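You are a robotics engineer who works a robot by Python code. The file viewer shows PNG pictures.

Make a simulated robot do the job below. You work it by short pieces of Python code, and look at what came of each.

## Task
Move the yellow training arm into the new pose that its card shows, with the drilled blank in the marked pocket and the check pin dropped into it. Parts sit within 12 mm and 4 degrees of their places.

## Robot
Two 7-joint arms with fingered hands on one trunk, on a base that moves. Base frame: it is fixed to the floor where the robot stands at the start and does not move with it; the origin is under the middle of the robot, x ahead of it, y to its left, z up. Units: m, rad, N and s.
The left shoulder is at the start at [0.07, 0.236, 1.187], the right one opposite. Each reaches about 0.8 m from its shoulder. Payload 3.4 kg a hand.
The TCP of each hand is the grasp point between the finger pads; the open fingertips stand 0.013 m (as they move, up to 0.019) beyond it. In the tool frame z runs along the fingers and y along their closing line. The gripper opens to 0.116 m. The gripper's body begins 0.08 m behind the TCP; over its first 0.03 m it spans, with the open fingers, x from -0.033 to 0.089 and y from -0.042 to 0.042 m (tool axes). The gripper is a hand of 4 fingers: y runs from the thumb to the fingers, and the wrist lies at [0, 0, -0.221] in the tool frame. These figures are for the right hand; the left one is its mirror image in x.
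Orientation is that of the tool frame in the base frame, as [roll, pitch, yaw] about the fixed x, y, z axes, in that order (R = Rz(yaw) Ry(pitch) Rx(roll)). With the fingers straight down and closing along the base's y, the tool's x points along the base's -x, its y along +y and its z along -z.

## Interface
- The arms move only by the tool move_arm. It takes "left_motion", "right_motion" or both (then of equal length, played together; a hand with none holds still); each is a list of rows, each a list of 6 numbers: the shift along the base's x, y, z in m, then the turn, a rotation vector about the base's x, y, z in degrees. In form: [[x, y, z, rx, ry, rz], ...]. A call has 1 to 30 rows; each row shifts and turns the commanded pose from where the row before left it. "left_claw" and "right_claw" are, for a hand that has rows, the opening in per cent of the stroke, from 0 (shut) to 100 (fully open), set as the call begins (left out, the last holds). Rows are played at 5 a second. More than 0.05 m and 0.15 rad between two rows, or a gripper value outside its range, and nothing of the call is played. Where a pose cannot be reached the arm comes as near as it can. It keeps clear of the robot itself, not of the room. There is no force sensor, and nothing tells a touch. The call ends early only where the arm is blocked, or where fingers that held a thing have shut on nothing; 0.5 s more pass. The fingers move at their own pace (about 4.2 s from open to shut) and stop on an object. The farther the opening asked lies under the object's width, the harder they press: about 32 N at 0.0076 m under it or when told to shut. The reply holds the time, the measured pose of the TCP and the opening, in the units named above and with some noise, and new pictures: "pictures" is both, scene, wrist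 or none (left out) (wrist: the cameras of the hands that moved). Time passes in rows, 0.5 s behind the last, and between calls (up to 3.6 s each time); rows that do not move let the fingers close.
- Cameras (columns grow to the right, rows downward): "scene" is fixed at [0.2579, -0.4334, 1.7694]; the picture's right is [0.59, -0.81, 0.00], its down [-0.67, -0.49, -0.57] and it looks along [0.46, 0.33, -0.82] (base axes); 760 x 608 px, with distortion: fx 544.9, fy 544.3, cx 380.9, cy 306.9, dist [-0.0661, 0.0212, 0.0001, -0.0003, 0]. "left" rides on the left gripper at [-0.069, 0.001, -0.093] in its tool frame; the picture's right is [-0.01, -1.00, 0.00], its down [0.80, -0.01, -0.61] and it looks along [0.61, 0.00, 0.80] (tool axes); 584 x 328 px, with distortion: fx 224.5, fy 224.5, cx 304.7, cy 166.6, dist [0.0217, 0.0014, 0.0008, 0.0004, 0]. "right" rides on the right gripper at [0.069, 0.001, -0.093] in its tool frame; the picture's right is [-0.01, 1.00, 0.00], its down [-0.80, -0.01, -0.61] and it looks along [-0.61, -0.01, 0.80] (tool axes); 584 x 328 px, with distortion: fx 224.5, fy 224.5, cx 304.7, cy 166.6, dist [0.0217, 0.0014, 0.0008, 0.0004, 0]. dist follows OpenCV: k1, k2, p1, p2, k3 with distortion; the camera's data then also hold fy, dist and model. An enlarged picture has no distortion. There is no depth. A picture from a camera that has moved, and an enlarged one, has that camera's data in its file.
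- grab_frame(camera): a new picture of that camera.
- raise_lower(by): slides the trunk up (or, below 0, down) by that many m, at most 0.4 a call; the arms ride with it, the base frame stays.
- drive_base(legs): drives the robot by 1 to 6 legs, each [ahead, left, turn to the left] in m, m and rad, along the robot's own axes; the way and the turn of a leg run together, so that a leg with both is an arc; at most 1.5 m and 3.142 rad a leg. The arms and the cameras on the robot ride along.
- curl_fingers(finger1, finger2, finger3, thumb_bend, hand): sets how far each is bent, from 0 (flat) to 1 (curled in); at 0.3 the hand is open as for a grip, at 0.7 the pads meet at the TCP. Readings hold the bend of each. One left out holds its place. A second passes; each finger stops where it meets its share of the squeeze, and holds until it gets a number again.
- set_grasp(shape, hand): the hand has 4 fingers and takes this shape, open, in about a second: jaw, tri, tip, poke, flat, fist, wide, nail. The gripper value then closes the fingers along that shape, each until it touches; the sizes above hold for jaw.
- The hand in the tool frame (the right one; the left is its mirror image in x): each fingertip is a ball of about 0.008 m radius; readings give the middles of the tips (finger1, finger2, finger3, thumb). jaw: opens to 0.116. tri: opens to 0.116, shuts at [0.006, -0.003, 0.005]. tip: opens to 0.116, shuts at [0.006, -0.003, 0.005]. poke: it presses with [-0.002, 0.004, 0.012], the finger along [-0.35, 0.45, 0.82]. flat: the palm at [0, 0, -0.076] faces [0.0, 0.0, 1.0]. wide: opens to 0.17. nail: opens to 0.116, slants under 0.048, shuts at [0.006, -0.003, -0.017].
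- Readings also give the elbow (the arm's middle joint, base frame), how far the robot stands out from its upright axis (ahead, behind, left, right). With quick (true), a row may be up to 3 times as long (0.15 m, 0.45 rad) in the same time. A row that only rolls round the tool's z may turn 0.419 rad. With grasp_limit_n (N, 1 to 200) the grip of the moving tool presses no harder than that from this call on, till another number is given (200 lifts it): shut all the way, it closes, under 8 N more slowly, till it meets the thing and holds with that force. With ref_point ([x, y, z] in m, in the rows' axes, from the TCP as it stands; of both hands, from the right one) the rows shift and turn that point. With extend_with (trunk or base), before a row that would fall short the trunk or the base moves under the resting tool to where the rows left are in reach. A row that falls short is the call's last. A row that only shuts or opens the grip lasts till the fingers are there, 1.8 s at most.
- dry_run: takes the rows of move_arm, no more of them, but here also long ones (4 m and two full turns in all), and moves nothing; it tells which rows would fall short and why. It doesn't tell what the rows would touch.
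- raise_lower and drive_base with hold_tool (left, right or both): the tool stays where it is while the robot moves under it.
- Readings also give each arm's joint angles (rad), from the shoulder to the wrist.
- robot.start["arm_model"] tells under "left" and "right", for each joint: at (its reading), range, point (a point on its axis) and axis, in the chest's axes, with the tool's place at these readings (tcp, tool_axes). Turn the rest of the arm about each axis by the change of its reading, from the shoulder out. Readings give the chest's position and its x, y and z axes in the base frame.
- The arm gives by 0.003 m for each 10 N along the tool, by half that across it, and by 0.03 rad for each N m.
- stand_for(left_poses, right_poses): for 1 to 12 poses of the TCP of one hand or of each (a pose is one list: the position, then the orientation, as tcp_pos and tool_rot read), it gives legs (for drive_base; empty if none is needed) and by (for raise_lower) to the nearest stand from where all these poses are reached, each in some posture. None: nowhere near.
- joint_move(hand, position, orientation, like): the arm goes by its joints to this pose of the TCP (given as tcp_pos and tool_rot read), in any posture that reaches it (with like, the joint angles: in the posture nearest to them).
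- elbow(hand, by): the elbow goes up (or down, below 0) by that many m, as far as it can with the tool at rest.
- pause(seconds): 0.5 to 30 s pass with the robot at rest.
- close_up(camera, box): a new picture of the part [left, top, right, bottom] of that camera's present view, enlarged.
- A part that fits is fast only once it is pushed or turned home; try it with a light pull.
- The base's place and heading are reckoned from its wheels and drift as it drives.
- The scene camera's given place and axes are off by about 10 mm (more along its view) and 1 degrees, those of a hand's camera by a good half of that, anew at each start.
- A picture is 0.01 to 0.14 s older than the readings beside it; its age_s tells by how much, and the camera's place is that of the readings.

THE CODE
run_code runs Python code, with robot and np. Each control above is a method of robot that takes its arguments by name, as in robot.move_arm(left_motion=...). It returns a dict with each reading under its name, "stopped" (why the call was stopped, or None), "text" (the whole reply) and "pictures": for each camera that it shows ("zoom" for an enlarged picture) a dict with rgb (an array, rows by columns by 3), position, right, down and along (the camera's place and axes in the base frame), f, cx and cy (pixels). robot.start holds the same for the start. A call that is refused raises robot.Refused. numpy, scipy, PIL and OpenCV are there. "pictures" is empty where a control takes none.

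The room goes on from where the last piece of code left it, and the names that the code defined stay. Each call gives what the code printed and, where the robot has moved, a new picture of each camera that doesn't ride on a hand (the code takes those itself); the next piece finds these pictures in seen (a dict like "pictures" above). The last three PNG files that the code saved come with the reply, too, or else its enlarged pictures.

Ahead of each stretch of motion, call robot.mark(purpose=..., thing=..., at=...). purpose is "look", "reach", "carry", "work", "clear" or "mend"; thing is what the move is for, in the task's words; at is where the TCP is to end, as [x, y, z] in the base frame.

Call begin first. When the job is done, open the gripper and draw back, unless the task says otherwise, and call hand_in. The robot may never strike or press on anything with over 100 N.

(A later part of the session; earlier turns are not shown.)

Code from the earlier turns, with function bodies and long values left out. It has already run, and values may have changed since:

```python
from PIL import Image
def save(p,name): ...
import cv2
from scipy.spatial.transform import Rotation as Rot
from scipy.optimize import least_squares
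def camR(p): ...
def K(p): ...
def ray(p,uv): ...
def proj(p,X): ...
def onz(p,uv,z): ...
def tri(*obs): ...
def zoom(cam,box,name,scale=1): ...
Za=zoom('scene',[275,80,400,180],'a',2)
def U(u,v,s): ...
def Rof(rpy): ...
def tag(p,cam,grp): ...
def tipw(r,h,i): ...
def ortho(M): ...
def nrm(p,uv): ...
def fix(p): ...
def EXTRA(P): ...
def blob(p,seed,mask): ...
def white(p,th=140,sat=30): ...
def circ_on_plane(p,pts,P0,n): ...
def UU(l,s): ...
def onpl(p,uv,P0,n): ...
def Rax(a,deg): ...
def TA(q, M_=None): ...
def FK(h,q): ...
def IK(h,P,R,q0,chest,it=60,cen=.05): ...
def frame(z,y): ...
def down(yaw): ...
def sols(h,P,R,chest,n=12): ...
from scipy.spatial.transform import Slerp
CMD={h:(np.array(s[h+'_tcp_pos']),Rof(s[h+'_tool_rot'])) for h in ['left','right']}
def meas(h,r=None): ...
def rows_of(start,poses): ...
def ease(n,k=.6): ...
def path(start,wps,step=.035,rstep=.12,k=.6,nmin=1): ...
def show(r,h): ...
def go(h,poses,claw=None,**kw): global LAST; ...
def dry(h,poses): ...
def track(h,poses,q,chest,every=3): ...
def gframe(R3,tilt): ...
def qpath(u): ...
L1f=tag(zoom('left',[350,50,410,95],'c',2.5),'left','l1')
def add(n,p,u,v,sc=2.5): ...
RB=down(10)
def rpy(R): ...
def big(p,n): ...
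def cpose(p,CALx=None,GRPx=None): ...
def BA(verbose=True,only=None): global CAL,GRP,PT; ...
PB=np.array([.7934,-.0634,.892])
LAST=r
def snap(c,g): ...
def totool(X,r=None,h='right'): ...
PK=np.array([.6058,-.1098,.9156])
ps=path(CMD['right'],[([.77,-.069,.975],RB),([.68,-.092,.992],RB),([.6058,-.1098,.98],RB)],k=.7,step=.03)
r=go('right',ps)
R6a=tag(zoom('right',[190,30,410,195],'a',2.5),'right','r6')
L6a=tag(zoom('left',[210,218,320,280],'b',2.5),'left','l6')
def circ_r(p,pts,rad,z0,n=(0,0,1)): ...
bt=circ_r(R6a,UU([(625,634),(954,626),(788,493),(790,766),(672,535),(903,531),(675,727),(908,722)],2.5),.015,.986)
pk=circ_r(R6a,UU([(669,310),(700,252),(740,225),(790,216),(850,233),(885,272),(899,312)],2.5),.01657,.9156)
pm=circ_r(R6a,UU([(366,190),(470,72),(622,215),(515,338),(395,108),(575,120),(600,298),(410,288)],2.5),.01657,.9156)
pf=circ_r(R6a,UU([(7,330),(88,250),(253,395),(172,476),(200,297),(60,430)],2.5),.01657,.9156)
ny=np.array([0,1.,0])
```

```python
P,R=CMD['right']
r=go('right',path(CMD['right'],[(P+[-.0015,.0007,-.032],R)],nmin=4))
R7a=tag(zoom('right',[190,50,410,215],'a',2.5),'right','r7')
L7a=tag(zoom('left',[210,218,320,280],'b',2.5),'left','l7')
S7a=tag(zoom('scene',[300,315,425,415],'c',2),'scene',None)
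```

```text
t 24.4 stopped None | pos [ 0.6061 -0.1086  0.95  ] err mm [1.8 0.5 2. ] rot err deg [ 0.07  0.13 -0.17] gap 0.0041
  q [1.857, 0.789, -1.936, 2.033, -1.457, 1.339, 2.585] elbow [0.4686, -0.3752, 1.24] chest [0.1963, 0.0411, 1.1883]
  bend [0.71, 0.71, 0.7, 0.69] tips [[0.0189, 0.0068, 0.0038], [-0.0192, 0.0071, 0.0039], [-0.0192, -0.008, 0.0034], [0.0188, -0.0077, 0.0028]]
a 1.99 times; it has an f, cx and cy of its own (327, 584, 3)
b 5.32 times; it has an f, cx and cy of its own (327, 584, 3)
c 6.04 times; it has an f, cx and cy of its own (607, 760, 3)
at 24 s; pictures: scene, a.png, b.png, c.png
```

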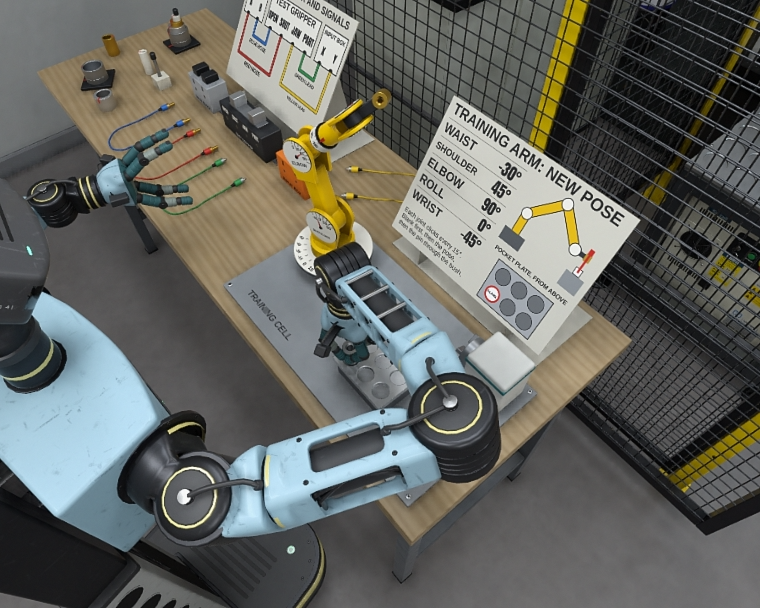

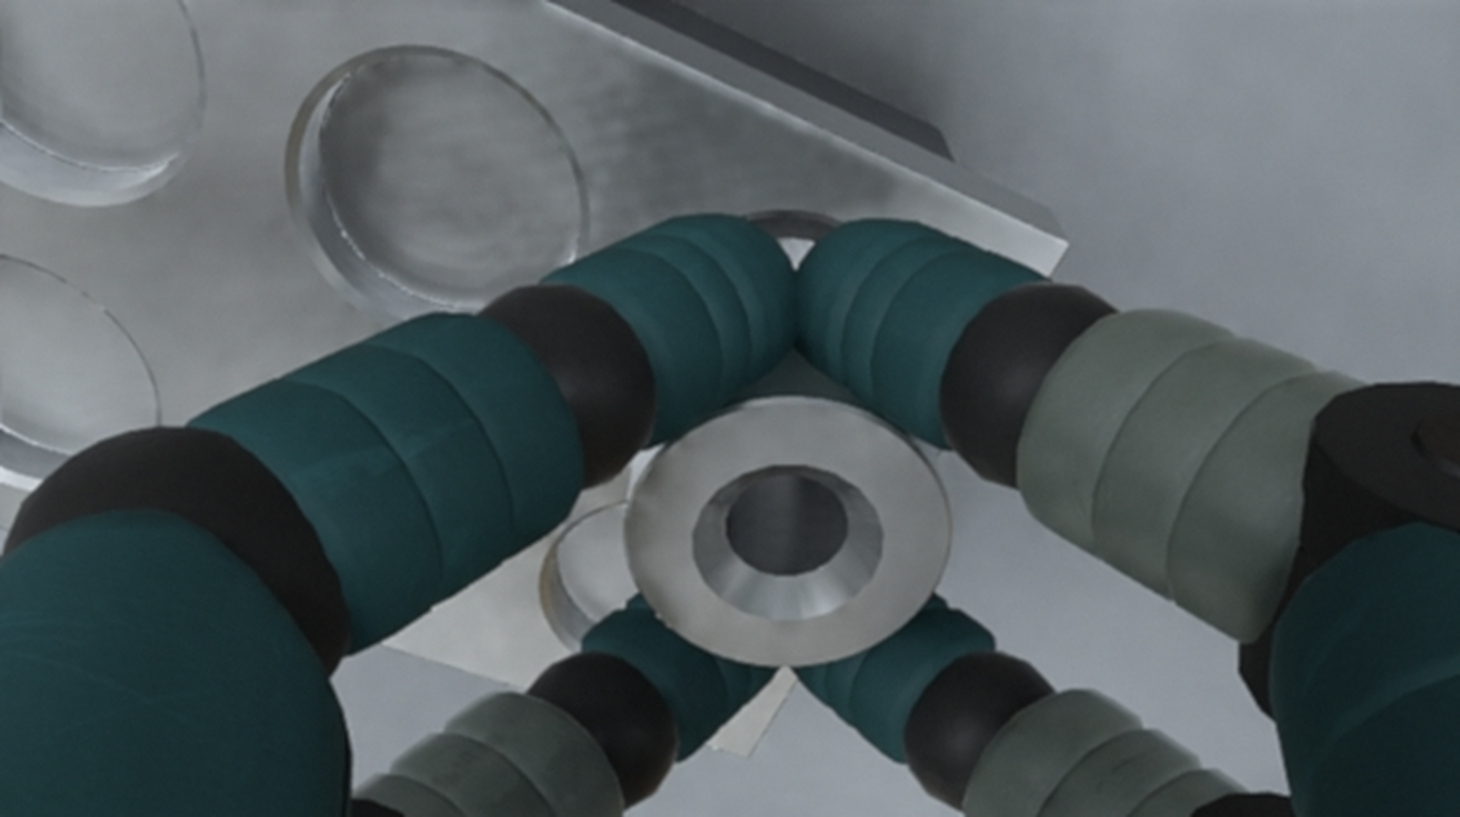

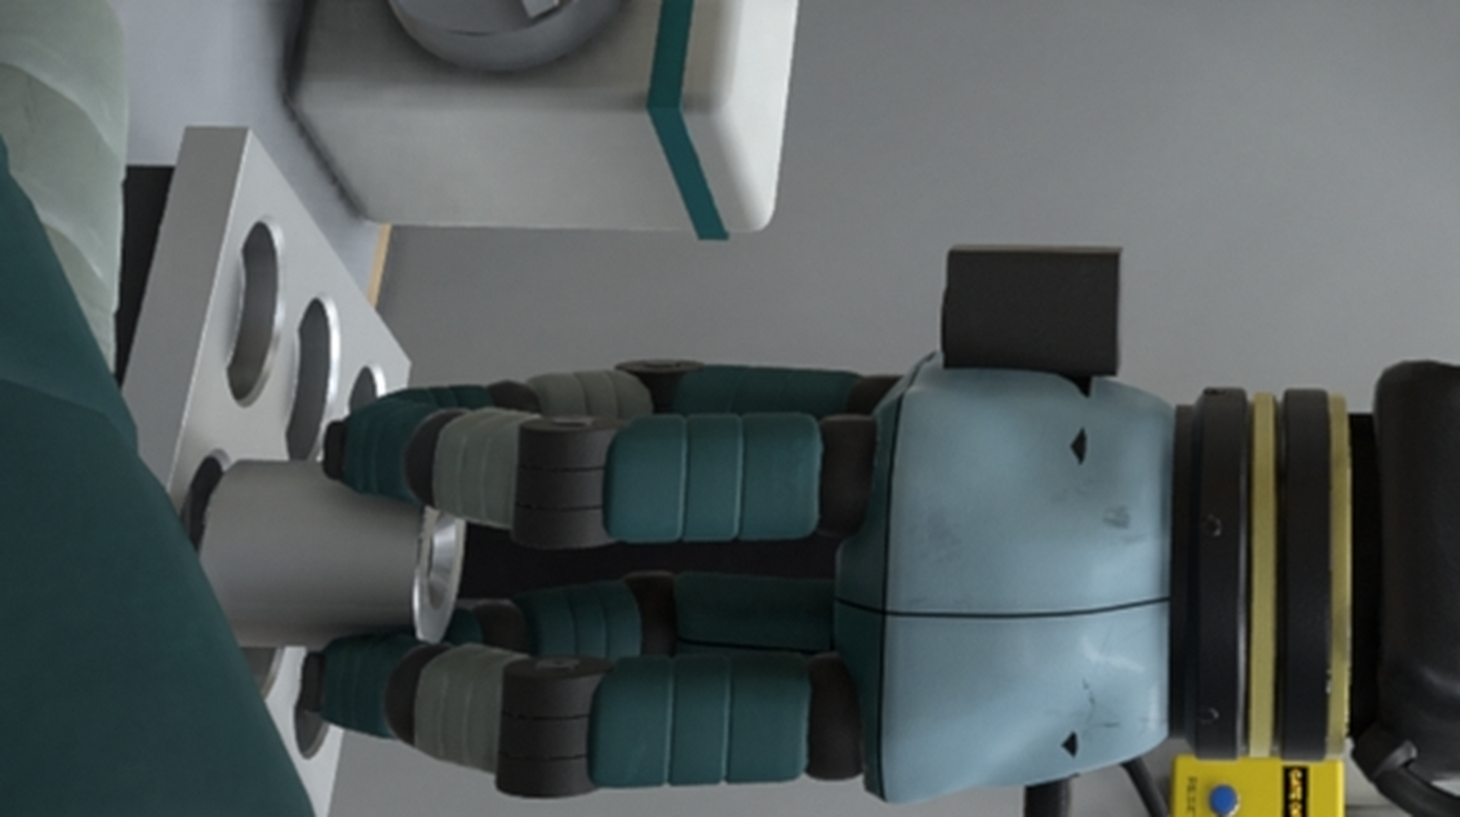

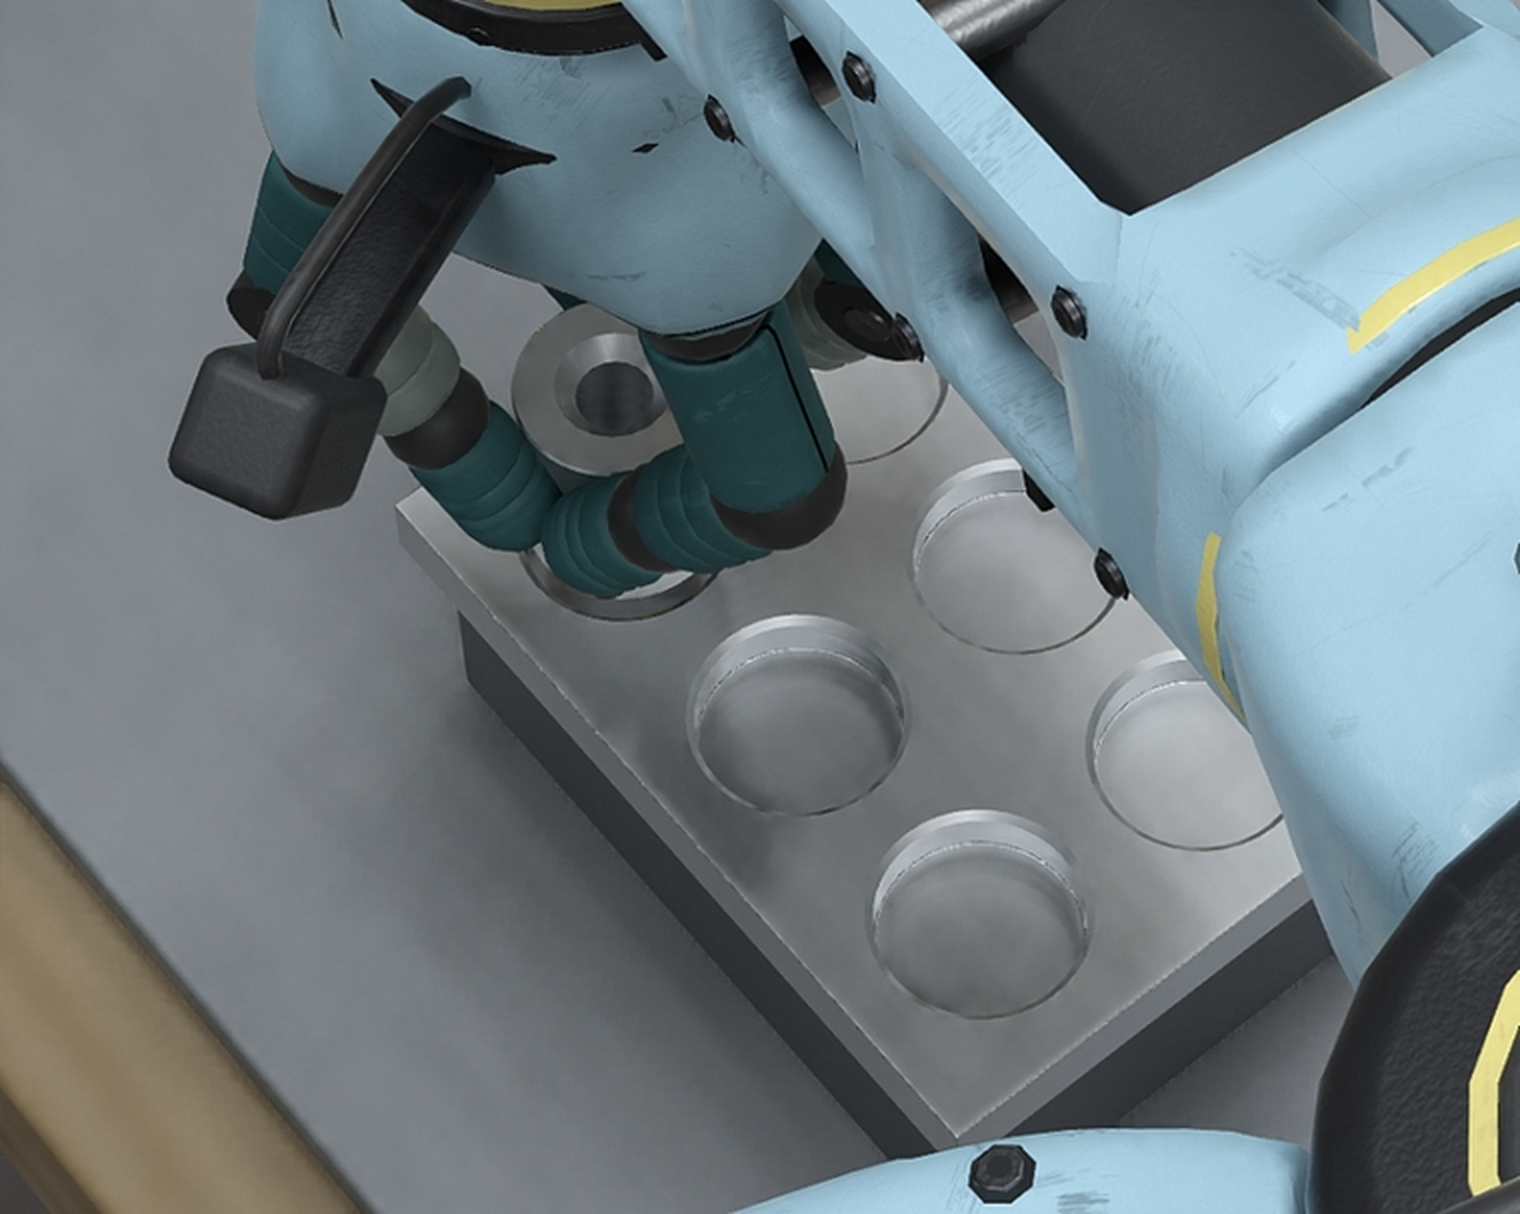

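```python
print(tri((fix(L7a),U(440,559,2.5)),(fix(S7a),U(615,385,2))))
P,R=CMD['right']
r=go('right',path(CMD['right'],[(P+[-.0002,0,-.0097],R)],nmin=4))
L8a=tag(zoom('left',[210,218,320,280],'b',2.5),'left','l8')
S8a=tag(zoom('scene',[300,315,425,415],'c',1),'scene',None)
```

```text
(array([ 0.6055, -0.1102,  0.957 ]), [np.float64(0.00045041953251932695), np.float64(0.0004504195325191657)])
t 25.8 stopped None | pos [ 0.6038 -0.1093  0.9394] err mm [-0.3 -0.2  1.1] rot err deg [ 0.09  0.02 -0.17] gap 0.0035
  q [1.838, 0.785, -1.948, 2.033, -1.482, 1.319, 2.592] elbow [0.4679, -0.3736, 1.2329] chest [0.1962, 0.0411, 1.1883]
  bend [0.7, 0.71, 0.7, 0.69] tips [[0.0189, 0.0068, 0.0038], [-0.0192, 0.0071, 0.0039], [-0.0192, -0.0087, 0.004], [0.0188, -0.0077, 0.0028]]
b 5.32 times; it has an f, cx and cy of its own (327, 584, 3)
c 6.04 times; it has an f, cx and cy of its own (607, 760, 3)
at 26 s; pictures: scene, b.png, c.png
```

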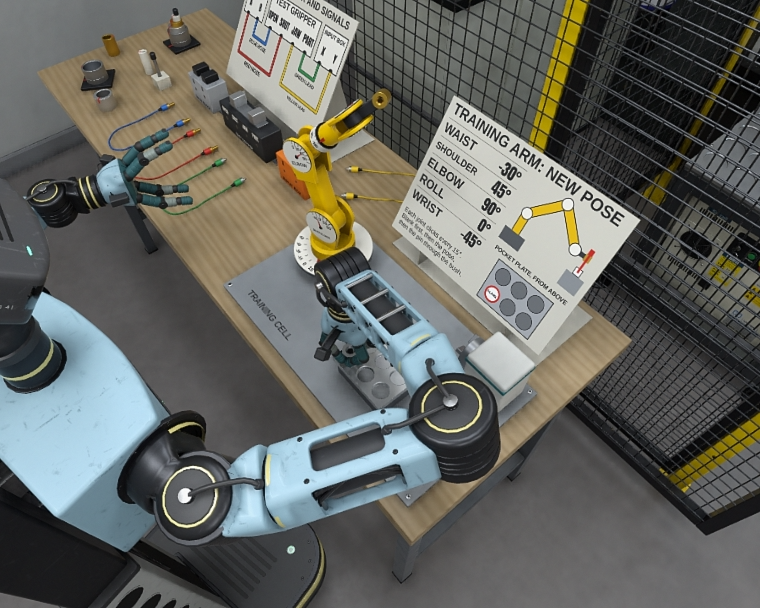

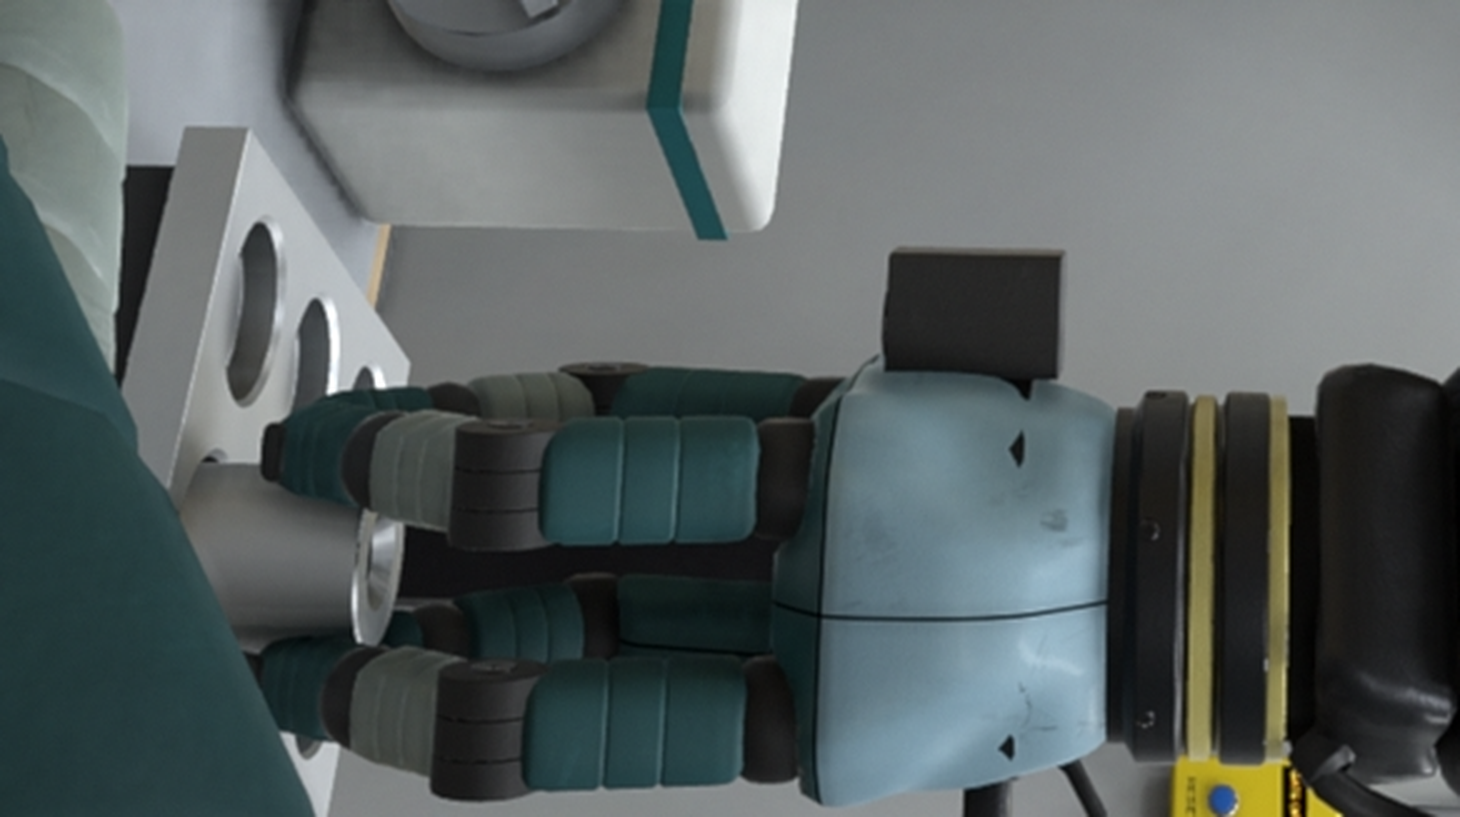

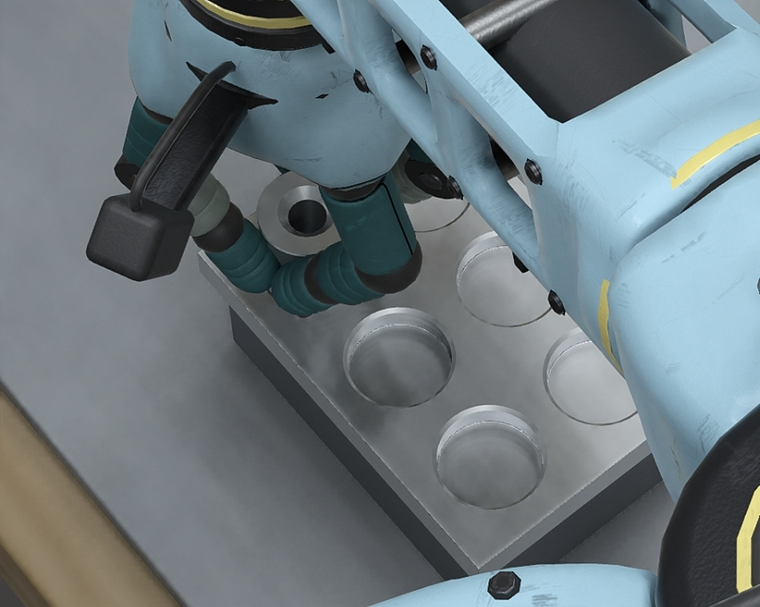

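```python
print(tri((fix(L8a),U(378,561,2.5)),(fix(S8a),U(308,211,1))))
keys=['bx','by','zs','az','L1','L2','L3']
d=PT['screw_nr']-PT['screw_nl']; azt=np.degrees(np.arctan2(d[1],d[0])); print(azt)
def fres(x):
    m=dict(zip(keys,x));t=TA([15,-15,60,90,30],m);tf=TA([-30,45,90,0,-45],m)
    r=[t['S']-x[7]*t['R0'][:,1]-PT['hubS'],t['E']-x[8]*t['R0'][:,1]-PT['hubE'],t['W']+x[9]*t['R3'][:,1]-PT['hubW'],t['T']-x[10]*t['R4'][:,0]-PT['bush0'],(tf['T']-PT['pk_nl'])[:2],[(m['az']-azt)*.01,(x[10]-.014)*.3]]
    for n,a in [('w0',0),('w45',45),('wm60',-60)]:
        r.append((t['S']-x[11]*Rax([0,0,1],m['az']+a)[:,1]-PT[n])[:2])
    return np.concatenate(r)*1000
so=least_squares(fres,[.803,.09,.991,-104.5,.16,.16,.055,.03,.026,.02,.014,.06]);print(so.x,so.fun.round(1))
M=dict(zip(keys,so.x)); t=TA([15,-15,60,90,30]); print(t['W'],t['T'])
print('dial',circ_on_plane(L1f,UU([(768,228),(748,290),(800,470),(915,601),(942,545),(860,325)],2.5),t['W']+.018*t['R3'][:,1],t['R3'][:,1]))
for hx in [.006,.008,.01]: print(hx,[t['R4'].T@(onpl(Za,U(*uv,2),t['W']-hx*t['R4'][:,0],t['R4'][:,0])-t['W']) for uv in [(1175,235),(1245,355),(990,372),(1060,480)]])
def pinch(w,tau,rad=.041):
    t=TA([15,-15,60,90,w]);R=gframe(t['R3'],tau)
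    return t['W']+rad*t['R4'][:,2]-R@[-.019,0,.005],R
Pg,Rg=pinch(30,50);print(Pg)
P,R=CMD['right']
Rmid=Slerp([0,1],Rot.from_matrix([R,Rg]))([.04,.62]).as_matrix()
ps=path(CMD['right'],[(P+[0,0,.045],Rmid[0]),([.68,-.115,1.25],Rmid[1]),(Pg-.075*Rg[:,2],Rg)],rstep=.147,k=.3,step=.04)
track('right',ps,LAST['right_joint angles'],np.array(LAST['chest position']),4);dry('right',ps)
```

```text
(array([ 0.6051, -0.11  ,  0.9464]), [np.float64(0.0005899993824972897), np.float64(0.0005899993824972058)])
-104.64934956389328
[   0.8035    0.0905    0.991  -104.6457    0.1599    0.1605    0.0549    0.0312    0.0273    0.0198    0.0139    0.0604] [ 0.  -0.1  0.   0.  -0.   0.   0.3  0.  -0.  -0.   0.  -0.  -0.1  0.1  0.  -0.   0.   0.  -0.1  0.1 -0.  -0.1]
[0.8039 0.0185 1.2589] [ 0.8316 -0.015   1.2926]
dial (array([0.8035, 0.0298, 1.273 ]), np.float64(0.025184131460406746), np.float64(8.264399365814912e-05))
0.006 [array([-0.006,  0.008,  0.044]), array([-0.006 , -0.0089,  0.0429]), array([-0.006 ,  0.0079,  0.0133]), array([-0.006 , -0.0081,  0.0129])]
0.008 [array([-0.008 ,  0.0081,  0.0446]), array([-0.008 , -0.0087,  0.0436]), array([-0.008 ,  0.008 ,  0.0141]), array([-0.008 , -0.0079,  0.0137])]
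0.01 [array([-0.01  ,  0.0082,  0.0453]), array([-0.01  , -0.0086,  0.0442]), array([-0.01  ,  0.0081,  0.0148]), array([-0.01  , -0.0078,  0.0144])]
[ 0.836  -0.0178  1.2954]
0 [ 0.604 -0.109  0.961] [ 1.86  0.81 -1.9   2.06 -1.48  1.38  2.56] 0.0 0.44 [ 0.47 -0.37  1.24]
4 [ 0.607 -0.11   1.04 ] [ 2.02  0.81 -1.81  2.12 -1.44  1.52  2.35] 0.0 0.39 [ 0.45 -0.37  1.27]
8 [ 0.626 -0.112  1.129] [ 2.23  0.81 -1.76  2.13 -1.44  1.57  1.93] 0.0 0.38 [ 0.43 -0.37  1.31]
12 [ 0.661 -0.115  1.216] [ 2.3   0.88 -1.66  2.08 -1.53  1.52  1.31] 0.0 0.44 [ 0.41 -0.39  1.32]
16 [ 0.701 -0.11   1.278] [ 2.22  0.95 -1.52  1.96 -1.57  1.36  0.66] 0.0 0.55 [ 0.41 -0.4   1.3 ]
20 [ 0.747 -0.084  1.315] [ 2.11  0.87 -1.41  1.74 -1.52  1.2   0.09] 0.0 0.77 [ 0.43 -0.38  1.29]
24 [ 0.788 -0.059  1.336] [ 2.01  0.73 -1.33  1.47 -1.4   1.13 -0.42] 0.0 0.88 [ 0.46 -0.36  1.29]
25 every row is in reach
right fingertips at the last pose, as now bent (base frame): [[0.807, -0.07, 1.338], [0.778, -0.053, 1.321], [0.777, -0.041, 1.332], [0.806, -0.06, 1.349]]
at 26 s; pictures: scene
```

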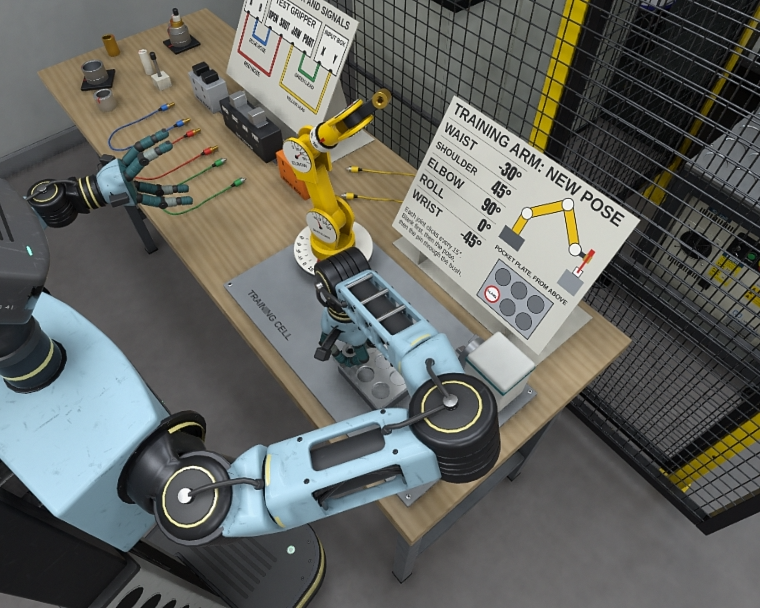

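```python
robot.mark(purpose='clear',thing='drilled blank',at=P.tolist())
r=go('right',[CMD['right']],claw=28)
robot.mark(purpose='reach',thing='yellow training arm (end link, for the wrist joint)',at=Pg.tolist())
r=go('right',[(P+[0,0,.007],R)]+ps,claw=45); RR9=r
R9=snap('right','r9');L9=snap('left','l9')
S9a=tag(zoom('scene',[300,315,425,415],'c',1),'scene',None)
```

```text
t 26.8 stopped None | pos [ 0.6039 -0.1092  0.9394] err mm [-0.2 -0.1  1.1] rot err deg [ 0.09  0.02 -0.17] gap 0.0335
  q [1.838, 0.785, -1.948, 2.032, -1.482, 1.321, 2.592] elbow [0.4679, -0.3736, 1.2329] chest [0.1962, 0.0412, 1.1883]
  bend [0.59, 0.59, 0.59, 0.58] tips [[0.0193, 0.0252, 0.0045], [-0.0191, 0.0242, 0.0052], [-0.0183, -0.0251, 0.0051], [0.019, -0.025, 0.0047]]
t 32.5 stopped None | pos [ 0.7906 -0.0575  1.3367] err mm [2.6 1.2 0.7] rot err deg [-0.14  0.01  0.24] gap 0.0518
  q [2.08, 0.719, -1.421, 1.449, -1.339, 1.091, -0.44] elbow [0.4521, -0.3555, 1.3] chest [0.1958, 0.041, 1.1875]
  bend [0.52, 0.52, 0.52, 0.52] tips [[0.0187, 0.0342, 0.0047], [-0.0196, 0.0346, 0.0044], [-0.019, -0.0335, 0.0052], [0.0182, -0.0339, 0.0047]]
c 6.04 times; it has an f, cx and cy of its own (607, 760, 3)
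at 32 s; pictures: scene, right.png, left.png, c.png
```

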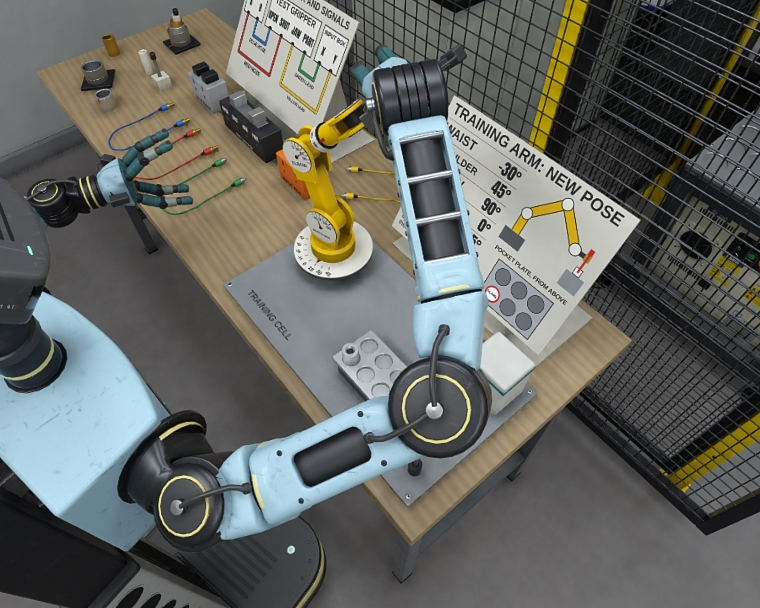

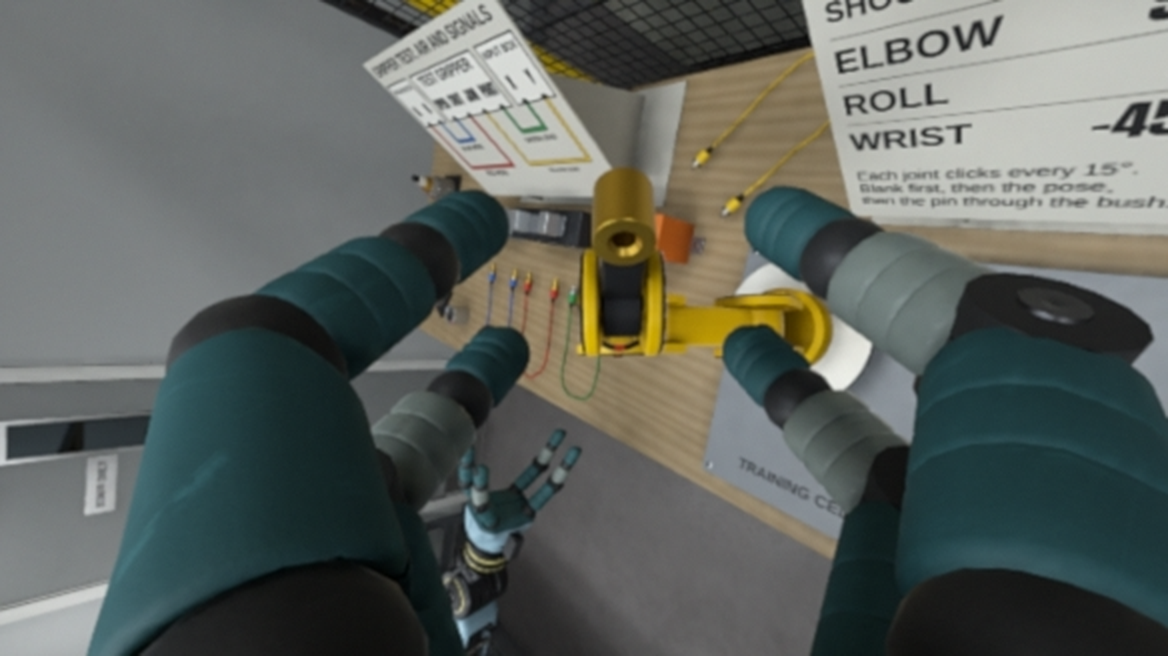

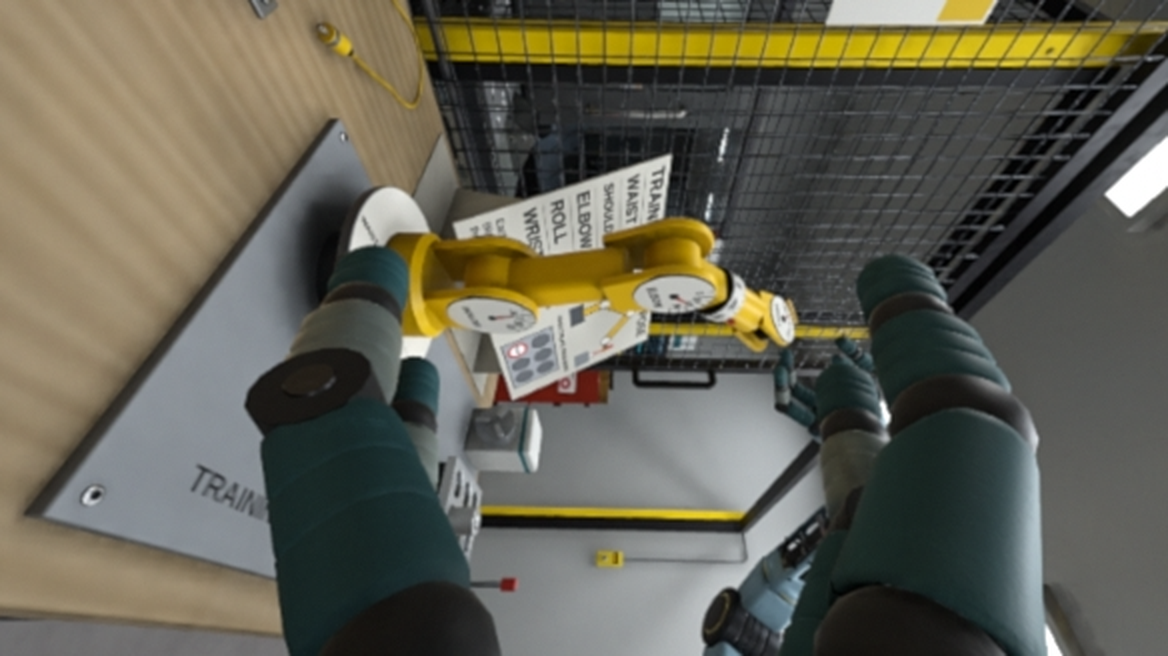

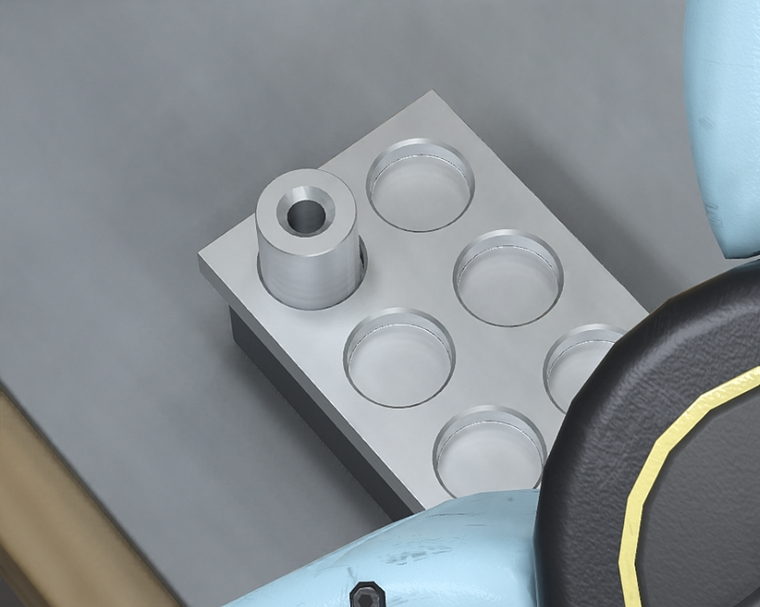

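```python
def circ3(c,n,r,N=40):
    n=np.array(n,float);a=np.cross(n,[.3,.5,.81]);a/=np.linalg.norm(a);b=np.cross(n,a);u=np.linspace(0,2*np.pi,N)
    return c+r*(np.outer(np.cos(u),a)+np.outer(np.sin(u),b))
def overlay(p,q,name,sc=2.5):
    t=TA(q);im=np.array(Image.fromarray(p['rgb']).resize((int(p['rgb'].shape[1]*sc),int(p['rgb'].shape[0]*sc)),Image.LANCZOS))
    for c,n,r_,w in [(t['S'],t['R0'][:,1],.038,.029),(t['E'],t['R0'][:,1],.032,.025),(t['W'],t['R3'][:,1],.0252,.018),(t['T'],t['R4'][:,0],.012,.014)]:
        for sg in [-1,1]:
            uv=(proj(fix(p),circ3(c+sg*w*n,n,r_))+.5)*sc-.5
            cv2.polylines(im,[np.round(np.clip(uv,-1e4,1e4)*8).astype(np.int32)],True,(255,0,255),1,cv2.LINE_AA,3)
    Image.fromarray(im).save(name+'.png')
R9a=tag(zoom('right',[230,75,400,190],'a',2.5),'right','r9');overlay(R9a,[15,-15,60,90,30],'a')
```

```text
a 2.85 times; it has an f, cx and cy of its own (327, 584, 3)
at 32 s; pictures: a.png
```

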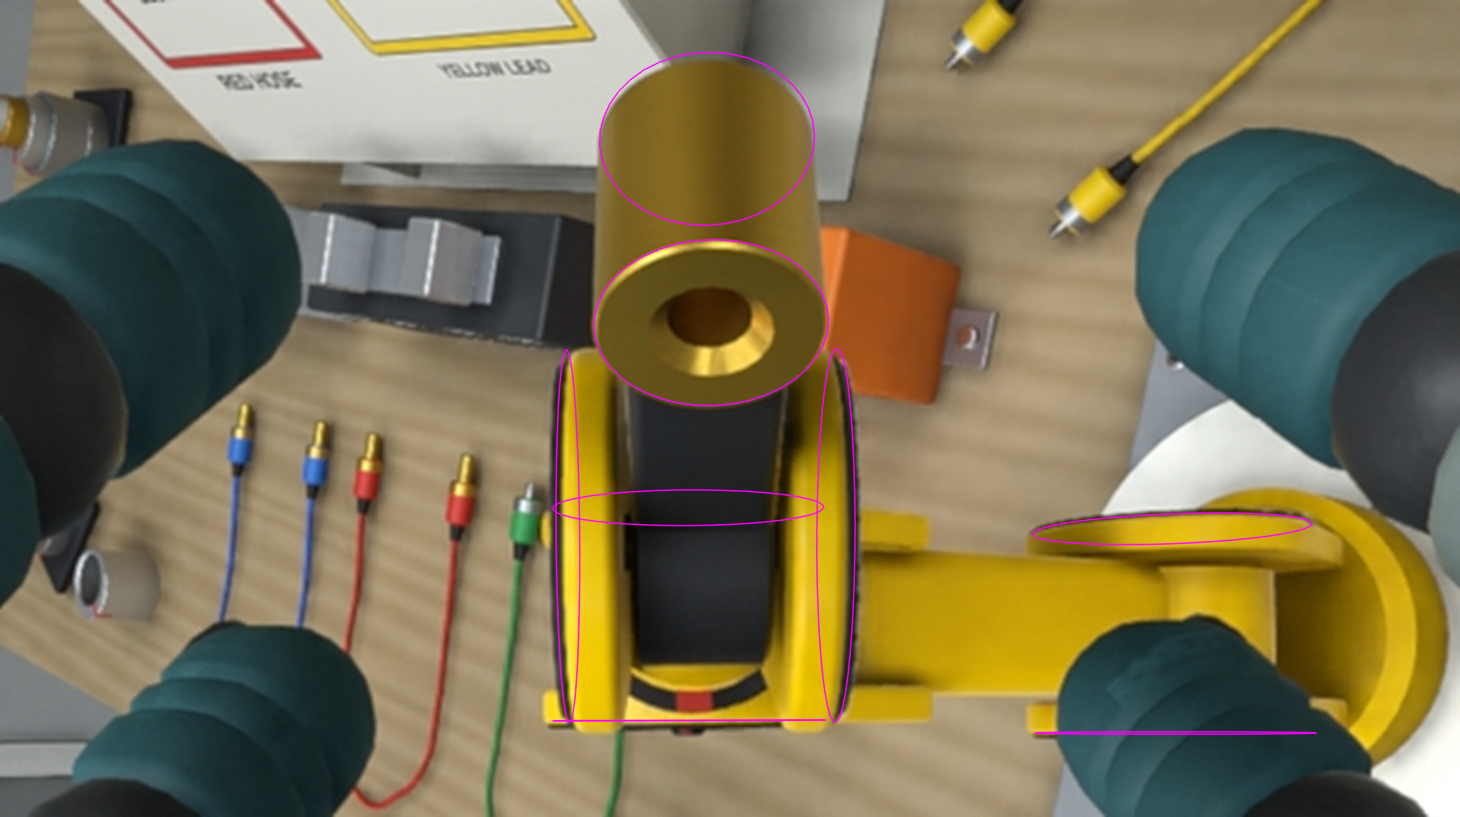

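```python
OFF=np.array([-.001,-.0005,-.0005])
r=go('right',path(CMD['right'],[(Pg+OFF,Rg)],nmin=6,k=.8),claw=34)
Ra=tag(zoom('right',[230,85,400,215],'a',2.5),'right','r10');overlay(Ra,[15,-15,60,90,30],'a',1.5)
t=TA([15,-15,60,90,30])
print([t['R4'].T@(tipw(r,'right',i)-t['W']) for i in range(4)])
```

```text
t 34.0 stopped None | pos [ 0.8356 -0.0185  1.2967] err mm [ 0.6 -0.2  1.8] rot err deg [-0.11 -0.14  0.12] gap 0.0385
  q [1.991, 0.572, -1.463, 1.319, -1.403, 0.981, -0.454] elbow [0.4841, -0.3217, 1.2921] chest [0.1955, 0.041, 1.1875]
  bend [0.57, 0.57, 0.57, 0.57] tips [[0.0192, 0.0275, 0.0048], [-0.0188, 0.0273, 0.0052], [-0.0189, -0.028, 0.0047], [0.0182, -0.0277, 0.0054]]
a 2.52 times; it has an f, cx and cy of its own (327, 584, 3)
[array([ 0.0119, -0.027 ,  0.0781]), array([-0.0007, -0.0269,  0.0422]), array([-0.0013,  0.0284,  0.0421]), array([0.012 , 0.0282, 0.0768])]
at 34 s; pictures: scene, a.png
```

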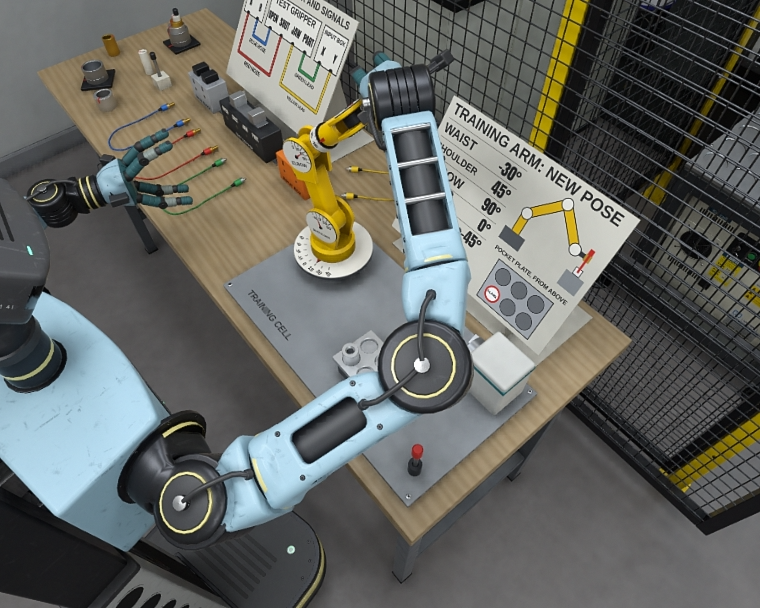

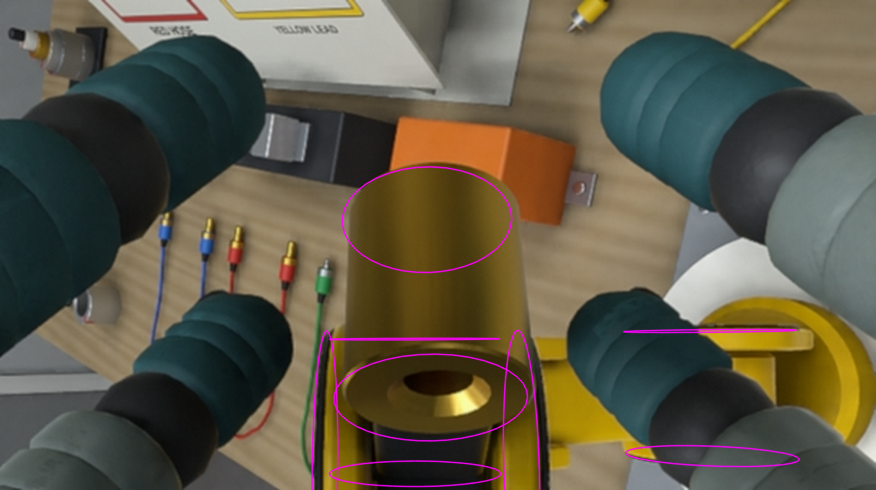

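```python
r=go('right',[CMD['right']],claw=0,grasp_limit_n=24)
Ra=tag(zoom('right',[230,85,400,215],'a',1.5),'right','r11')
La=tag(zoom('left',[345,125,445,200],'b',2),'left','l11')
print([t['R4'].T@(tipw(r,'right',i)-t['W']) for i in range(4)])
def wpose(w):
    p,R=pinch(w,5+45*(w+45)/75);return p+OFF,R
pw=[wpose(30-75*u) for u in ease(18,.5)]
dry('right',pw)
```

```text
t 35.9 stopped None | pos [ 0.8357 -0.0183  1.2966] err mm [0.7 0.  1.7] rot err deg [-0.04 -0.12  0.09] gap 0.0014
  q [1.991, 0.572, -1.463, 1.321, -1.403, 0.979, -0.452] elbow [0.4841, -0.3217, 1.2921] chest [0.1957, 0.0411, 1.1875]
  bend [0.7, 0.64, 0.66, 0.7] tips [[0.0181, 0.0079, 0.0052], [-0.019, 0.0158, 0.0048], [-0.0186, -0.0143, 0.0046], [0.0177, -0.0046, 0.0049]]
a 2.52 times; it has an f, cx and cy of its own (327, 584, 3)
b 4.37 times; it has an f, cx and cy of its own (327, 584, 3)
[array([ 0.012 , -0.0073,  0.0767]), array([-0.001 , -0.0153,  0.042 ]), array([-0.0011,  0.0148,  0.0424]), array([0.0116, 0.0052, 0.0764])]
18 every row is in reach
right fingertips at the last pose, as now bent (base frame): [[0.779, -0.035, 1.301], [0.776, -0.014, 1.269], [0.775, 0.008, 1.29], [0.779, -0.026, 1.309]]
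at 36 s; pictures: scene, a.png, b.png
```

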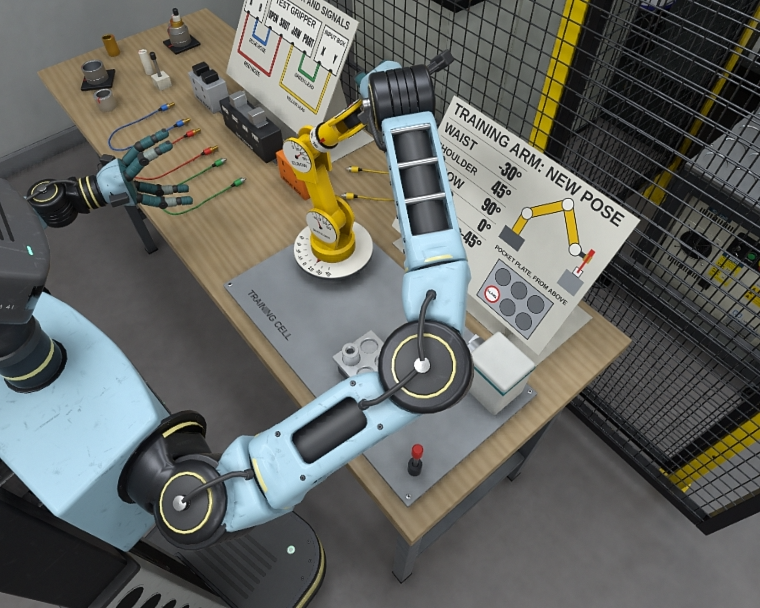

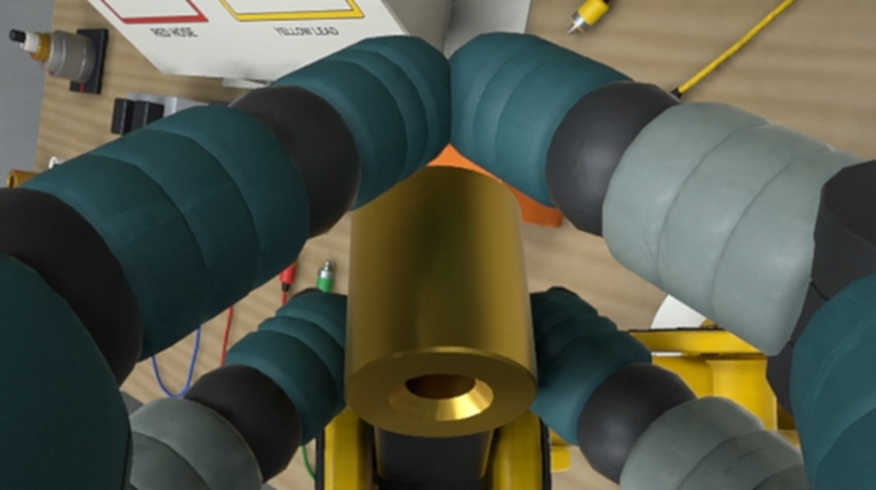

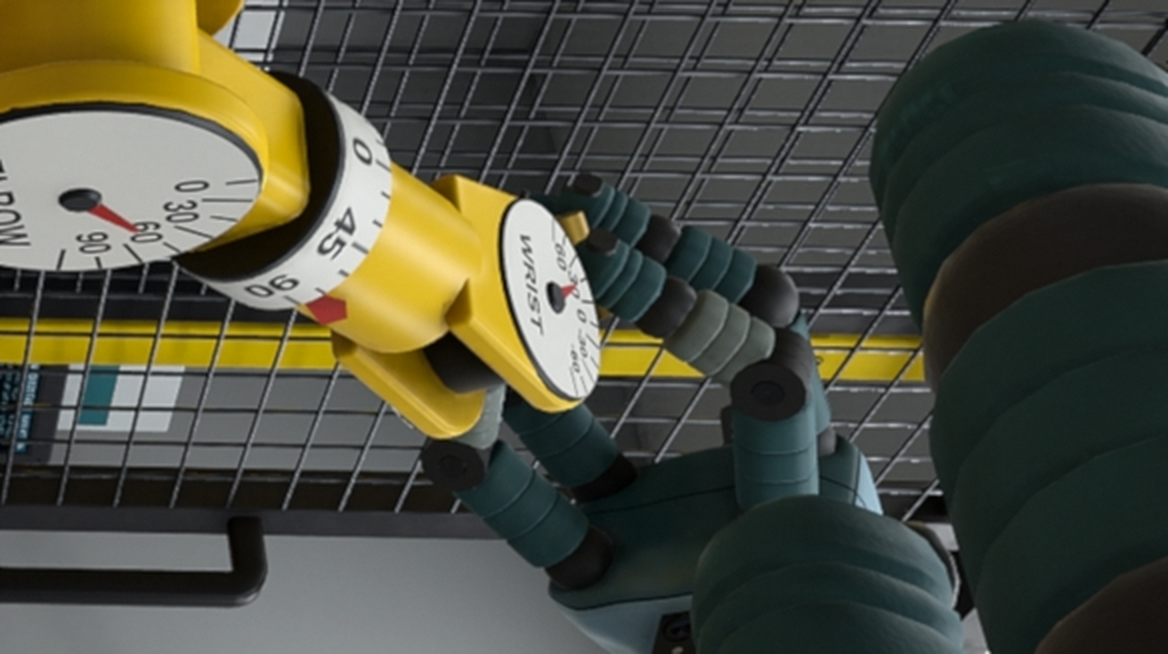

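```python
robot.mark(purpose='work',thing='yellow training arm (wrist joint to -45)',at=wpose(-45)[0].tolist())
r=go('right',[wpose(30-30*u) for u in ease(7,.4)])
Ra=tag(zoom('right',[230,85,400,235],'a',1.5),'right','r12');overlay(Ra,[15,-15,60,90,0],'a',1.5)
La=tag(zoom('left',[345,125,445,200],'b',2),'left','l12');overlay(La,[15,-15,60,90,0],'b',2)
```

```text
t 37.9 stopped None | pos [ 0.8115 -0.0233  1.3009] err mm [2.5 1.  0.2] rot err deg [ 0.11 -0.03  0.18] gap 0.0001
  q [2.112, 0.7, -1.618, 1.724, -1.913, 0.873, 0.155] elbow [0.453, -0.3514, 1.3061] chest [0.1952, 0.0407, 1.1875]
  bend [0.7, 0.69, 0.7, 0.7] tips [[0.0181, 0.0079, 0.0052], [-0.0179, 0.0097, 0.0057], [-0.0189, -0.008, 0.0049], [0.0178, -0.006, 0.0048]]
a 2.19 times; it has an f, cx and cy of its own (327, 584, 3)
b 4.37 times; it has an f, cx and cy of its own (327, 584, 3)
at 38 s; pictures: scene, a.png, b.png
```

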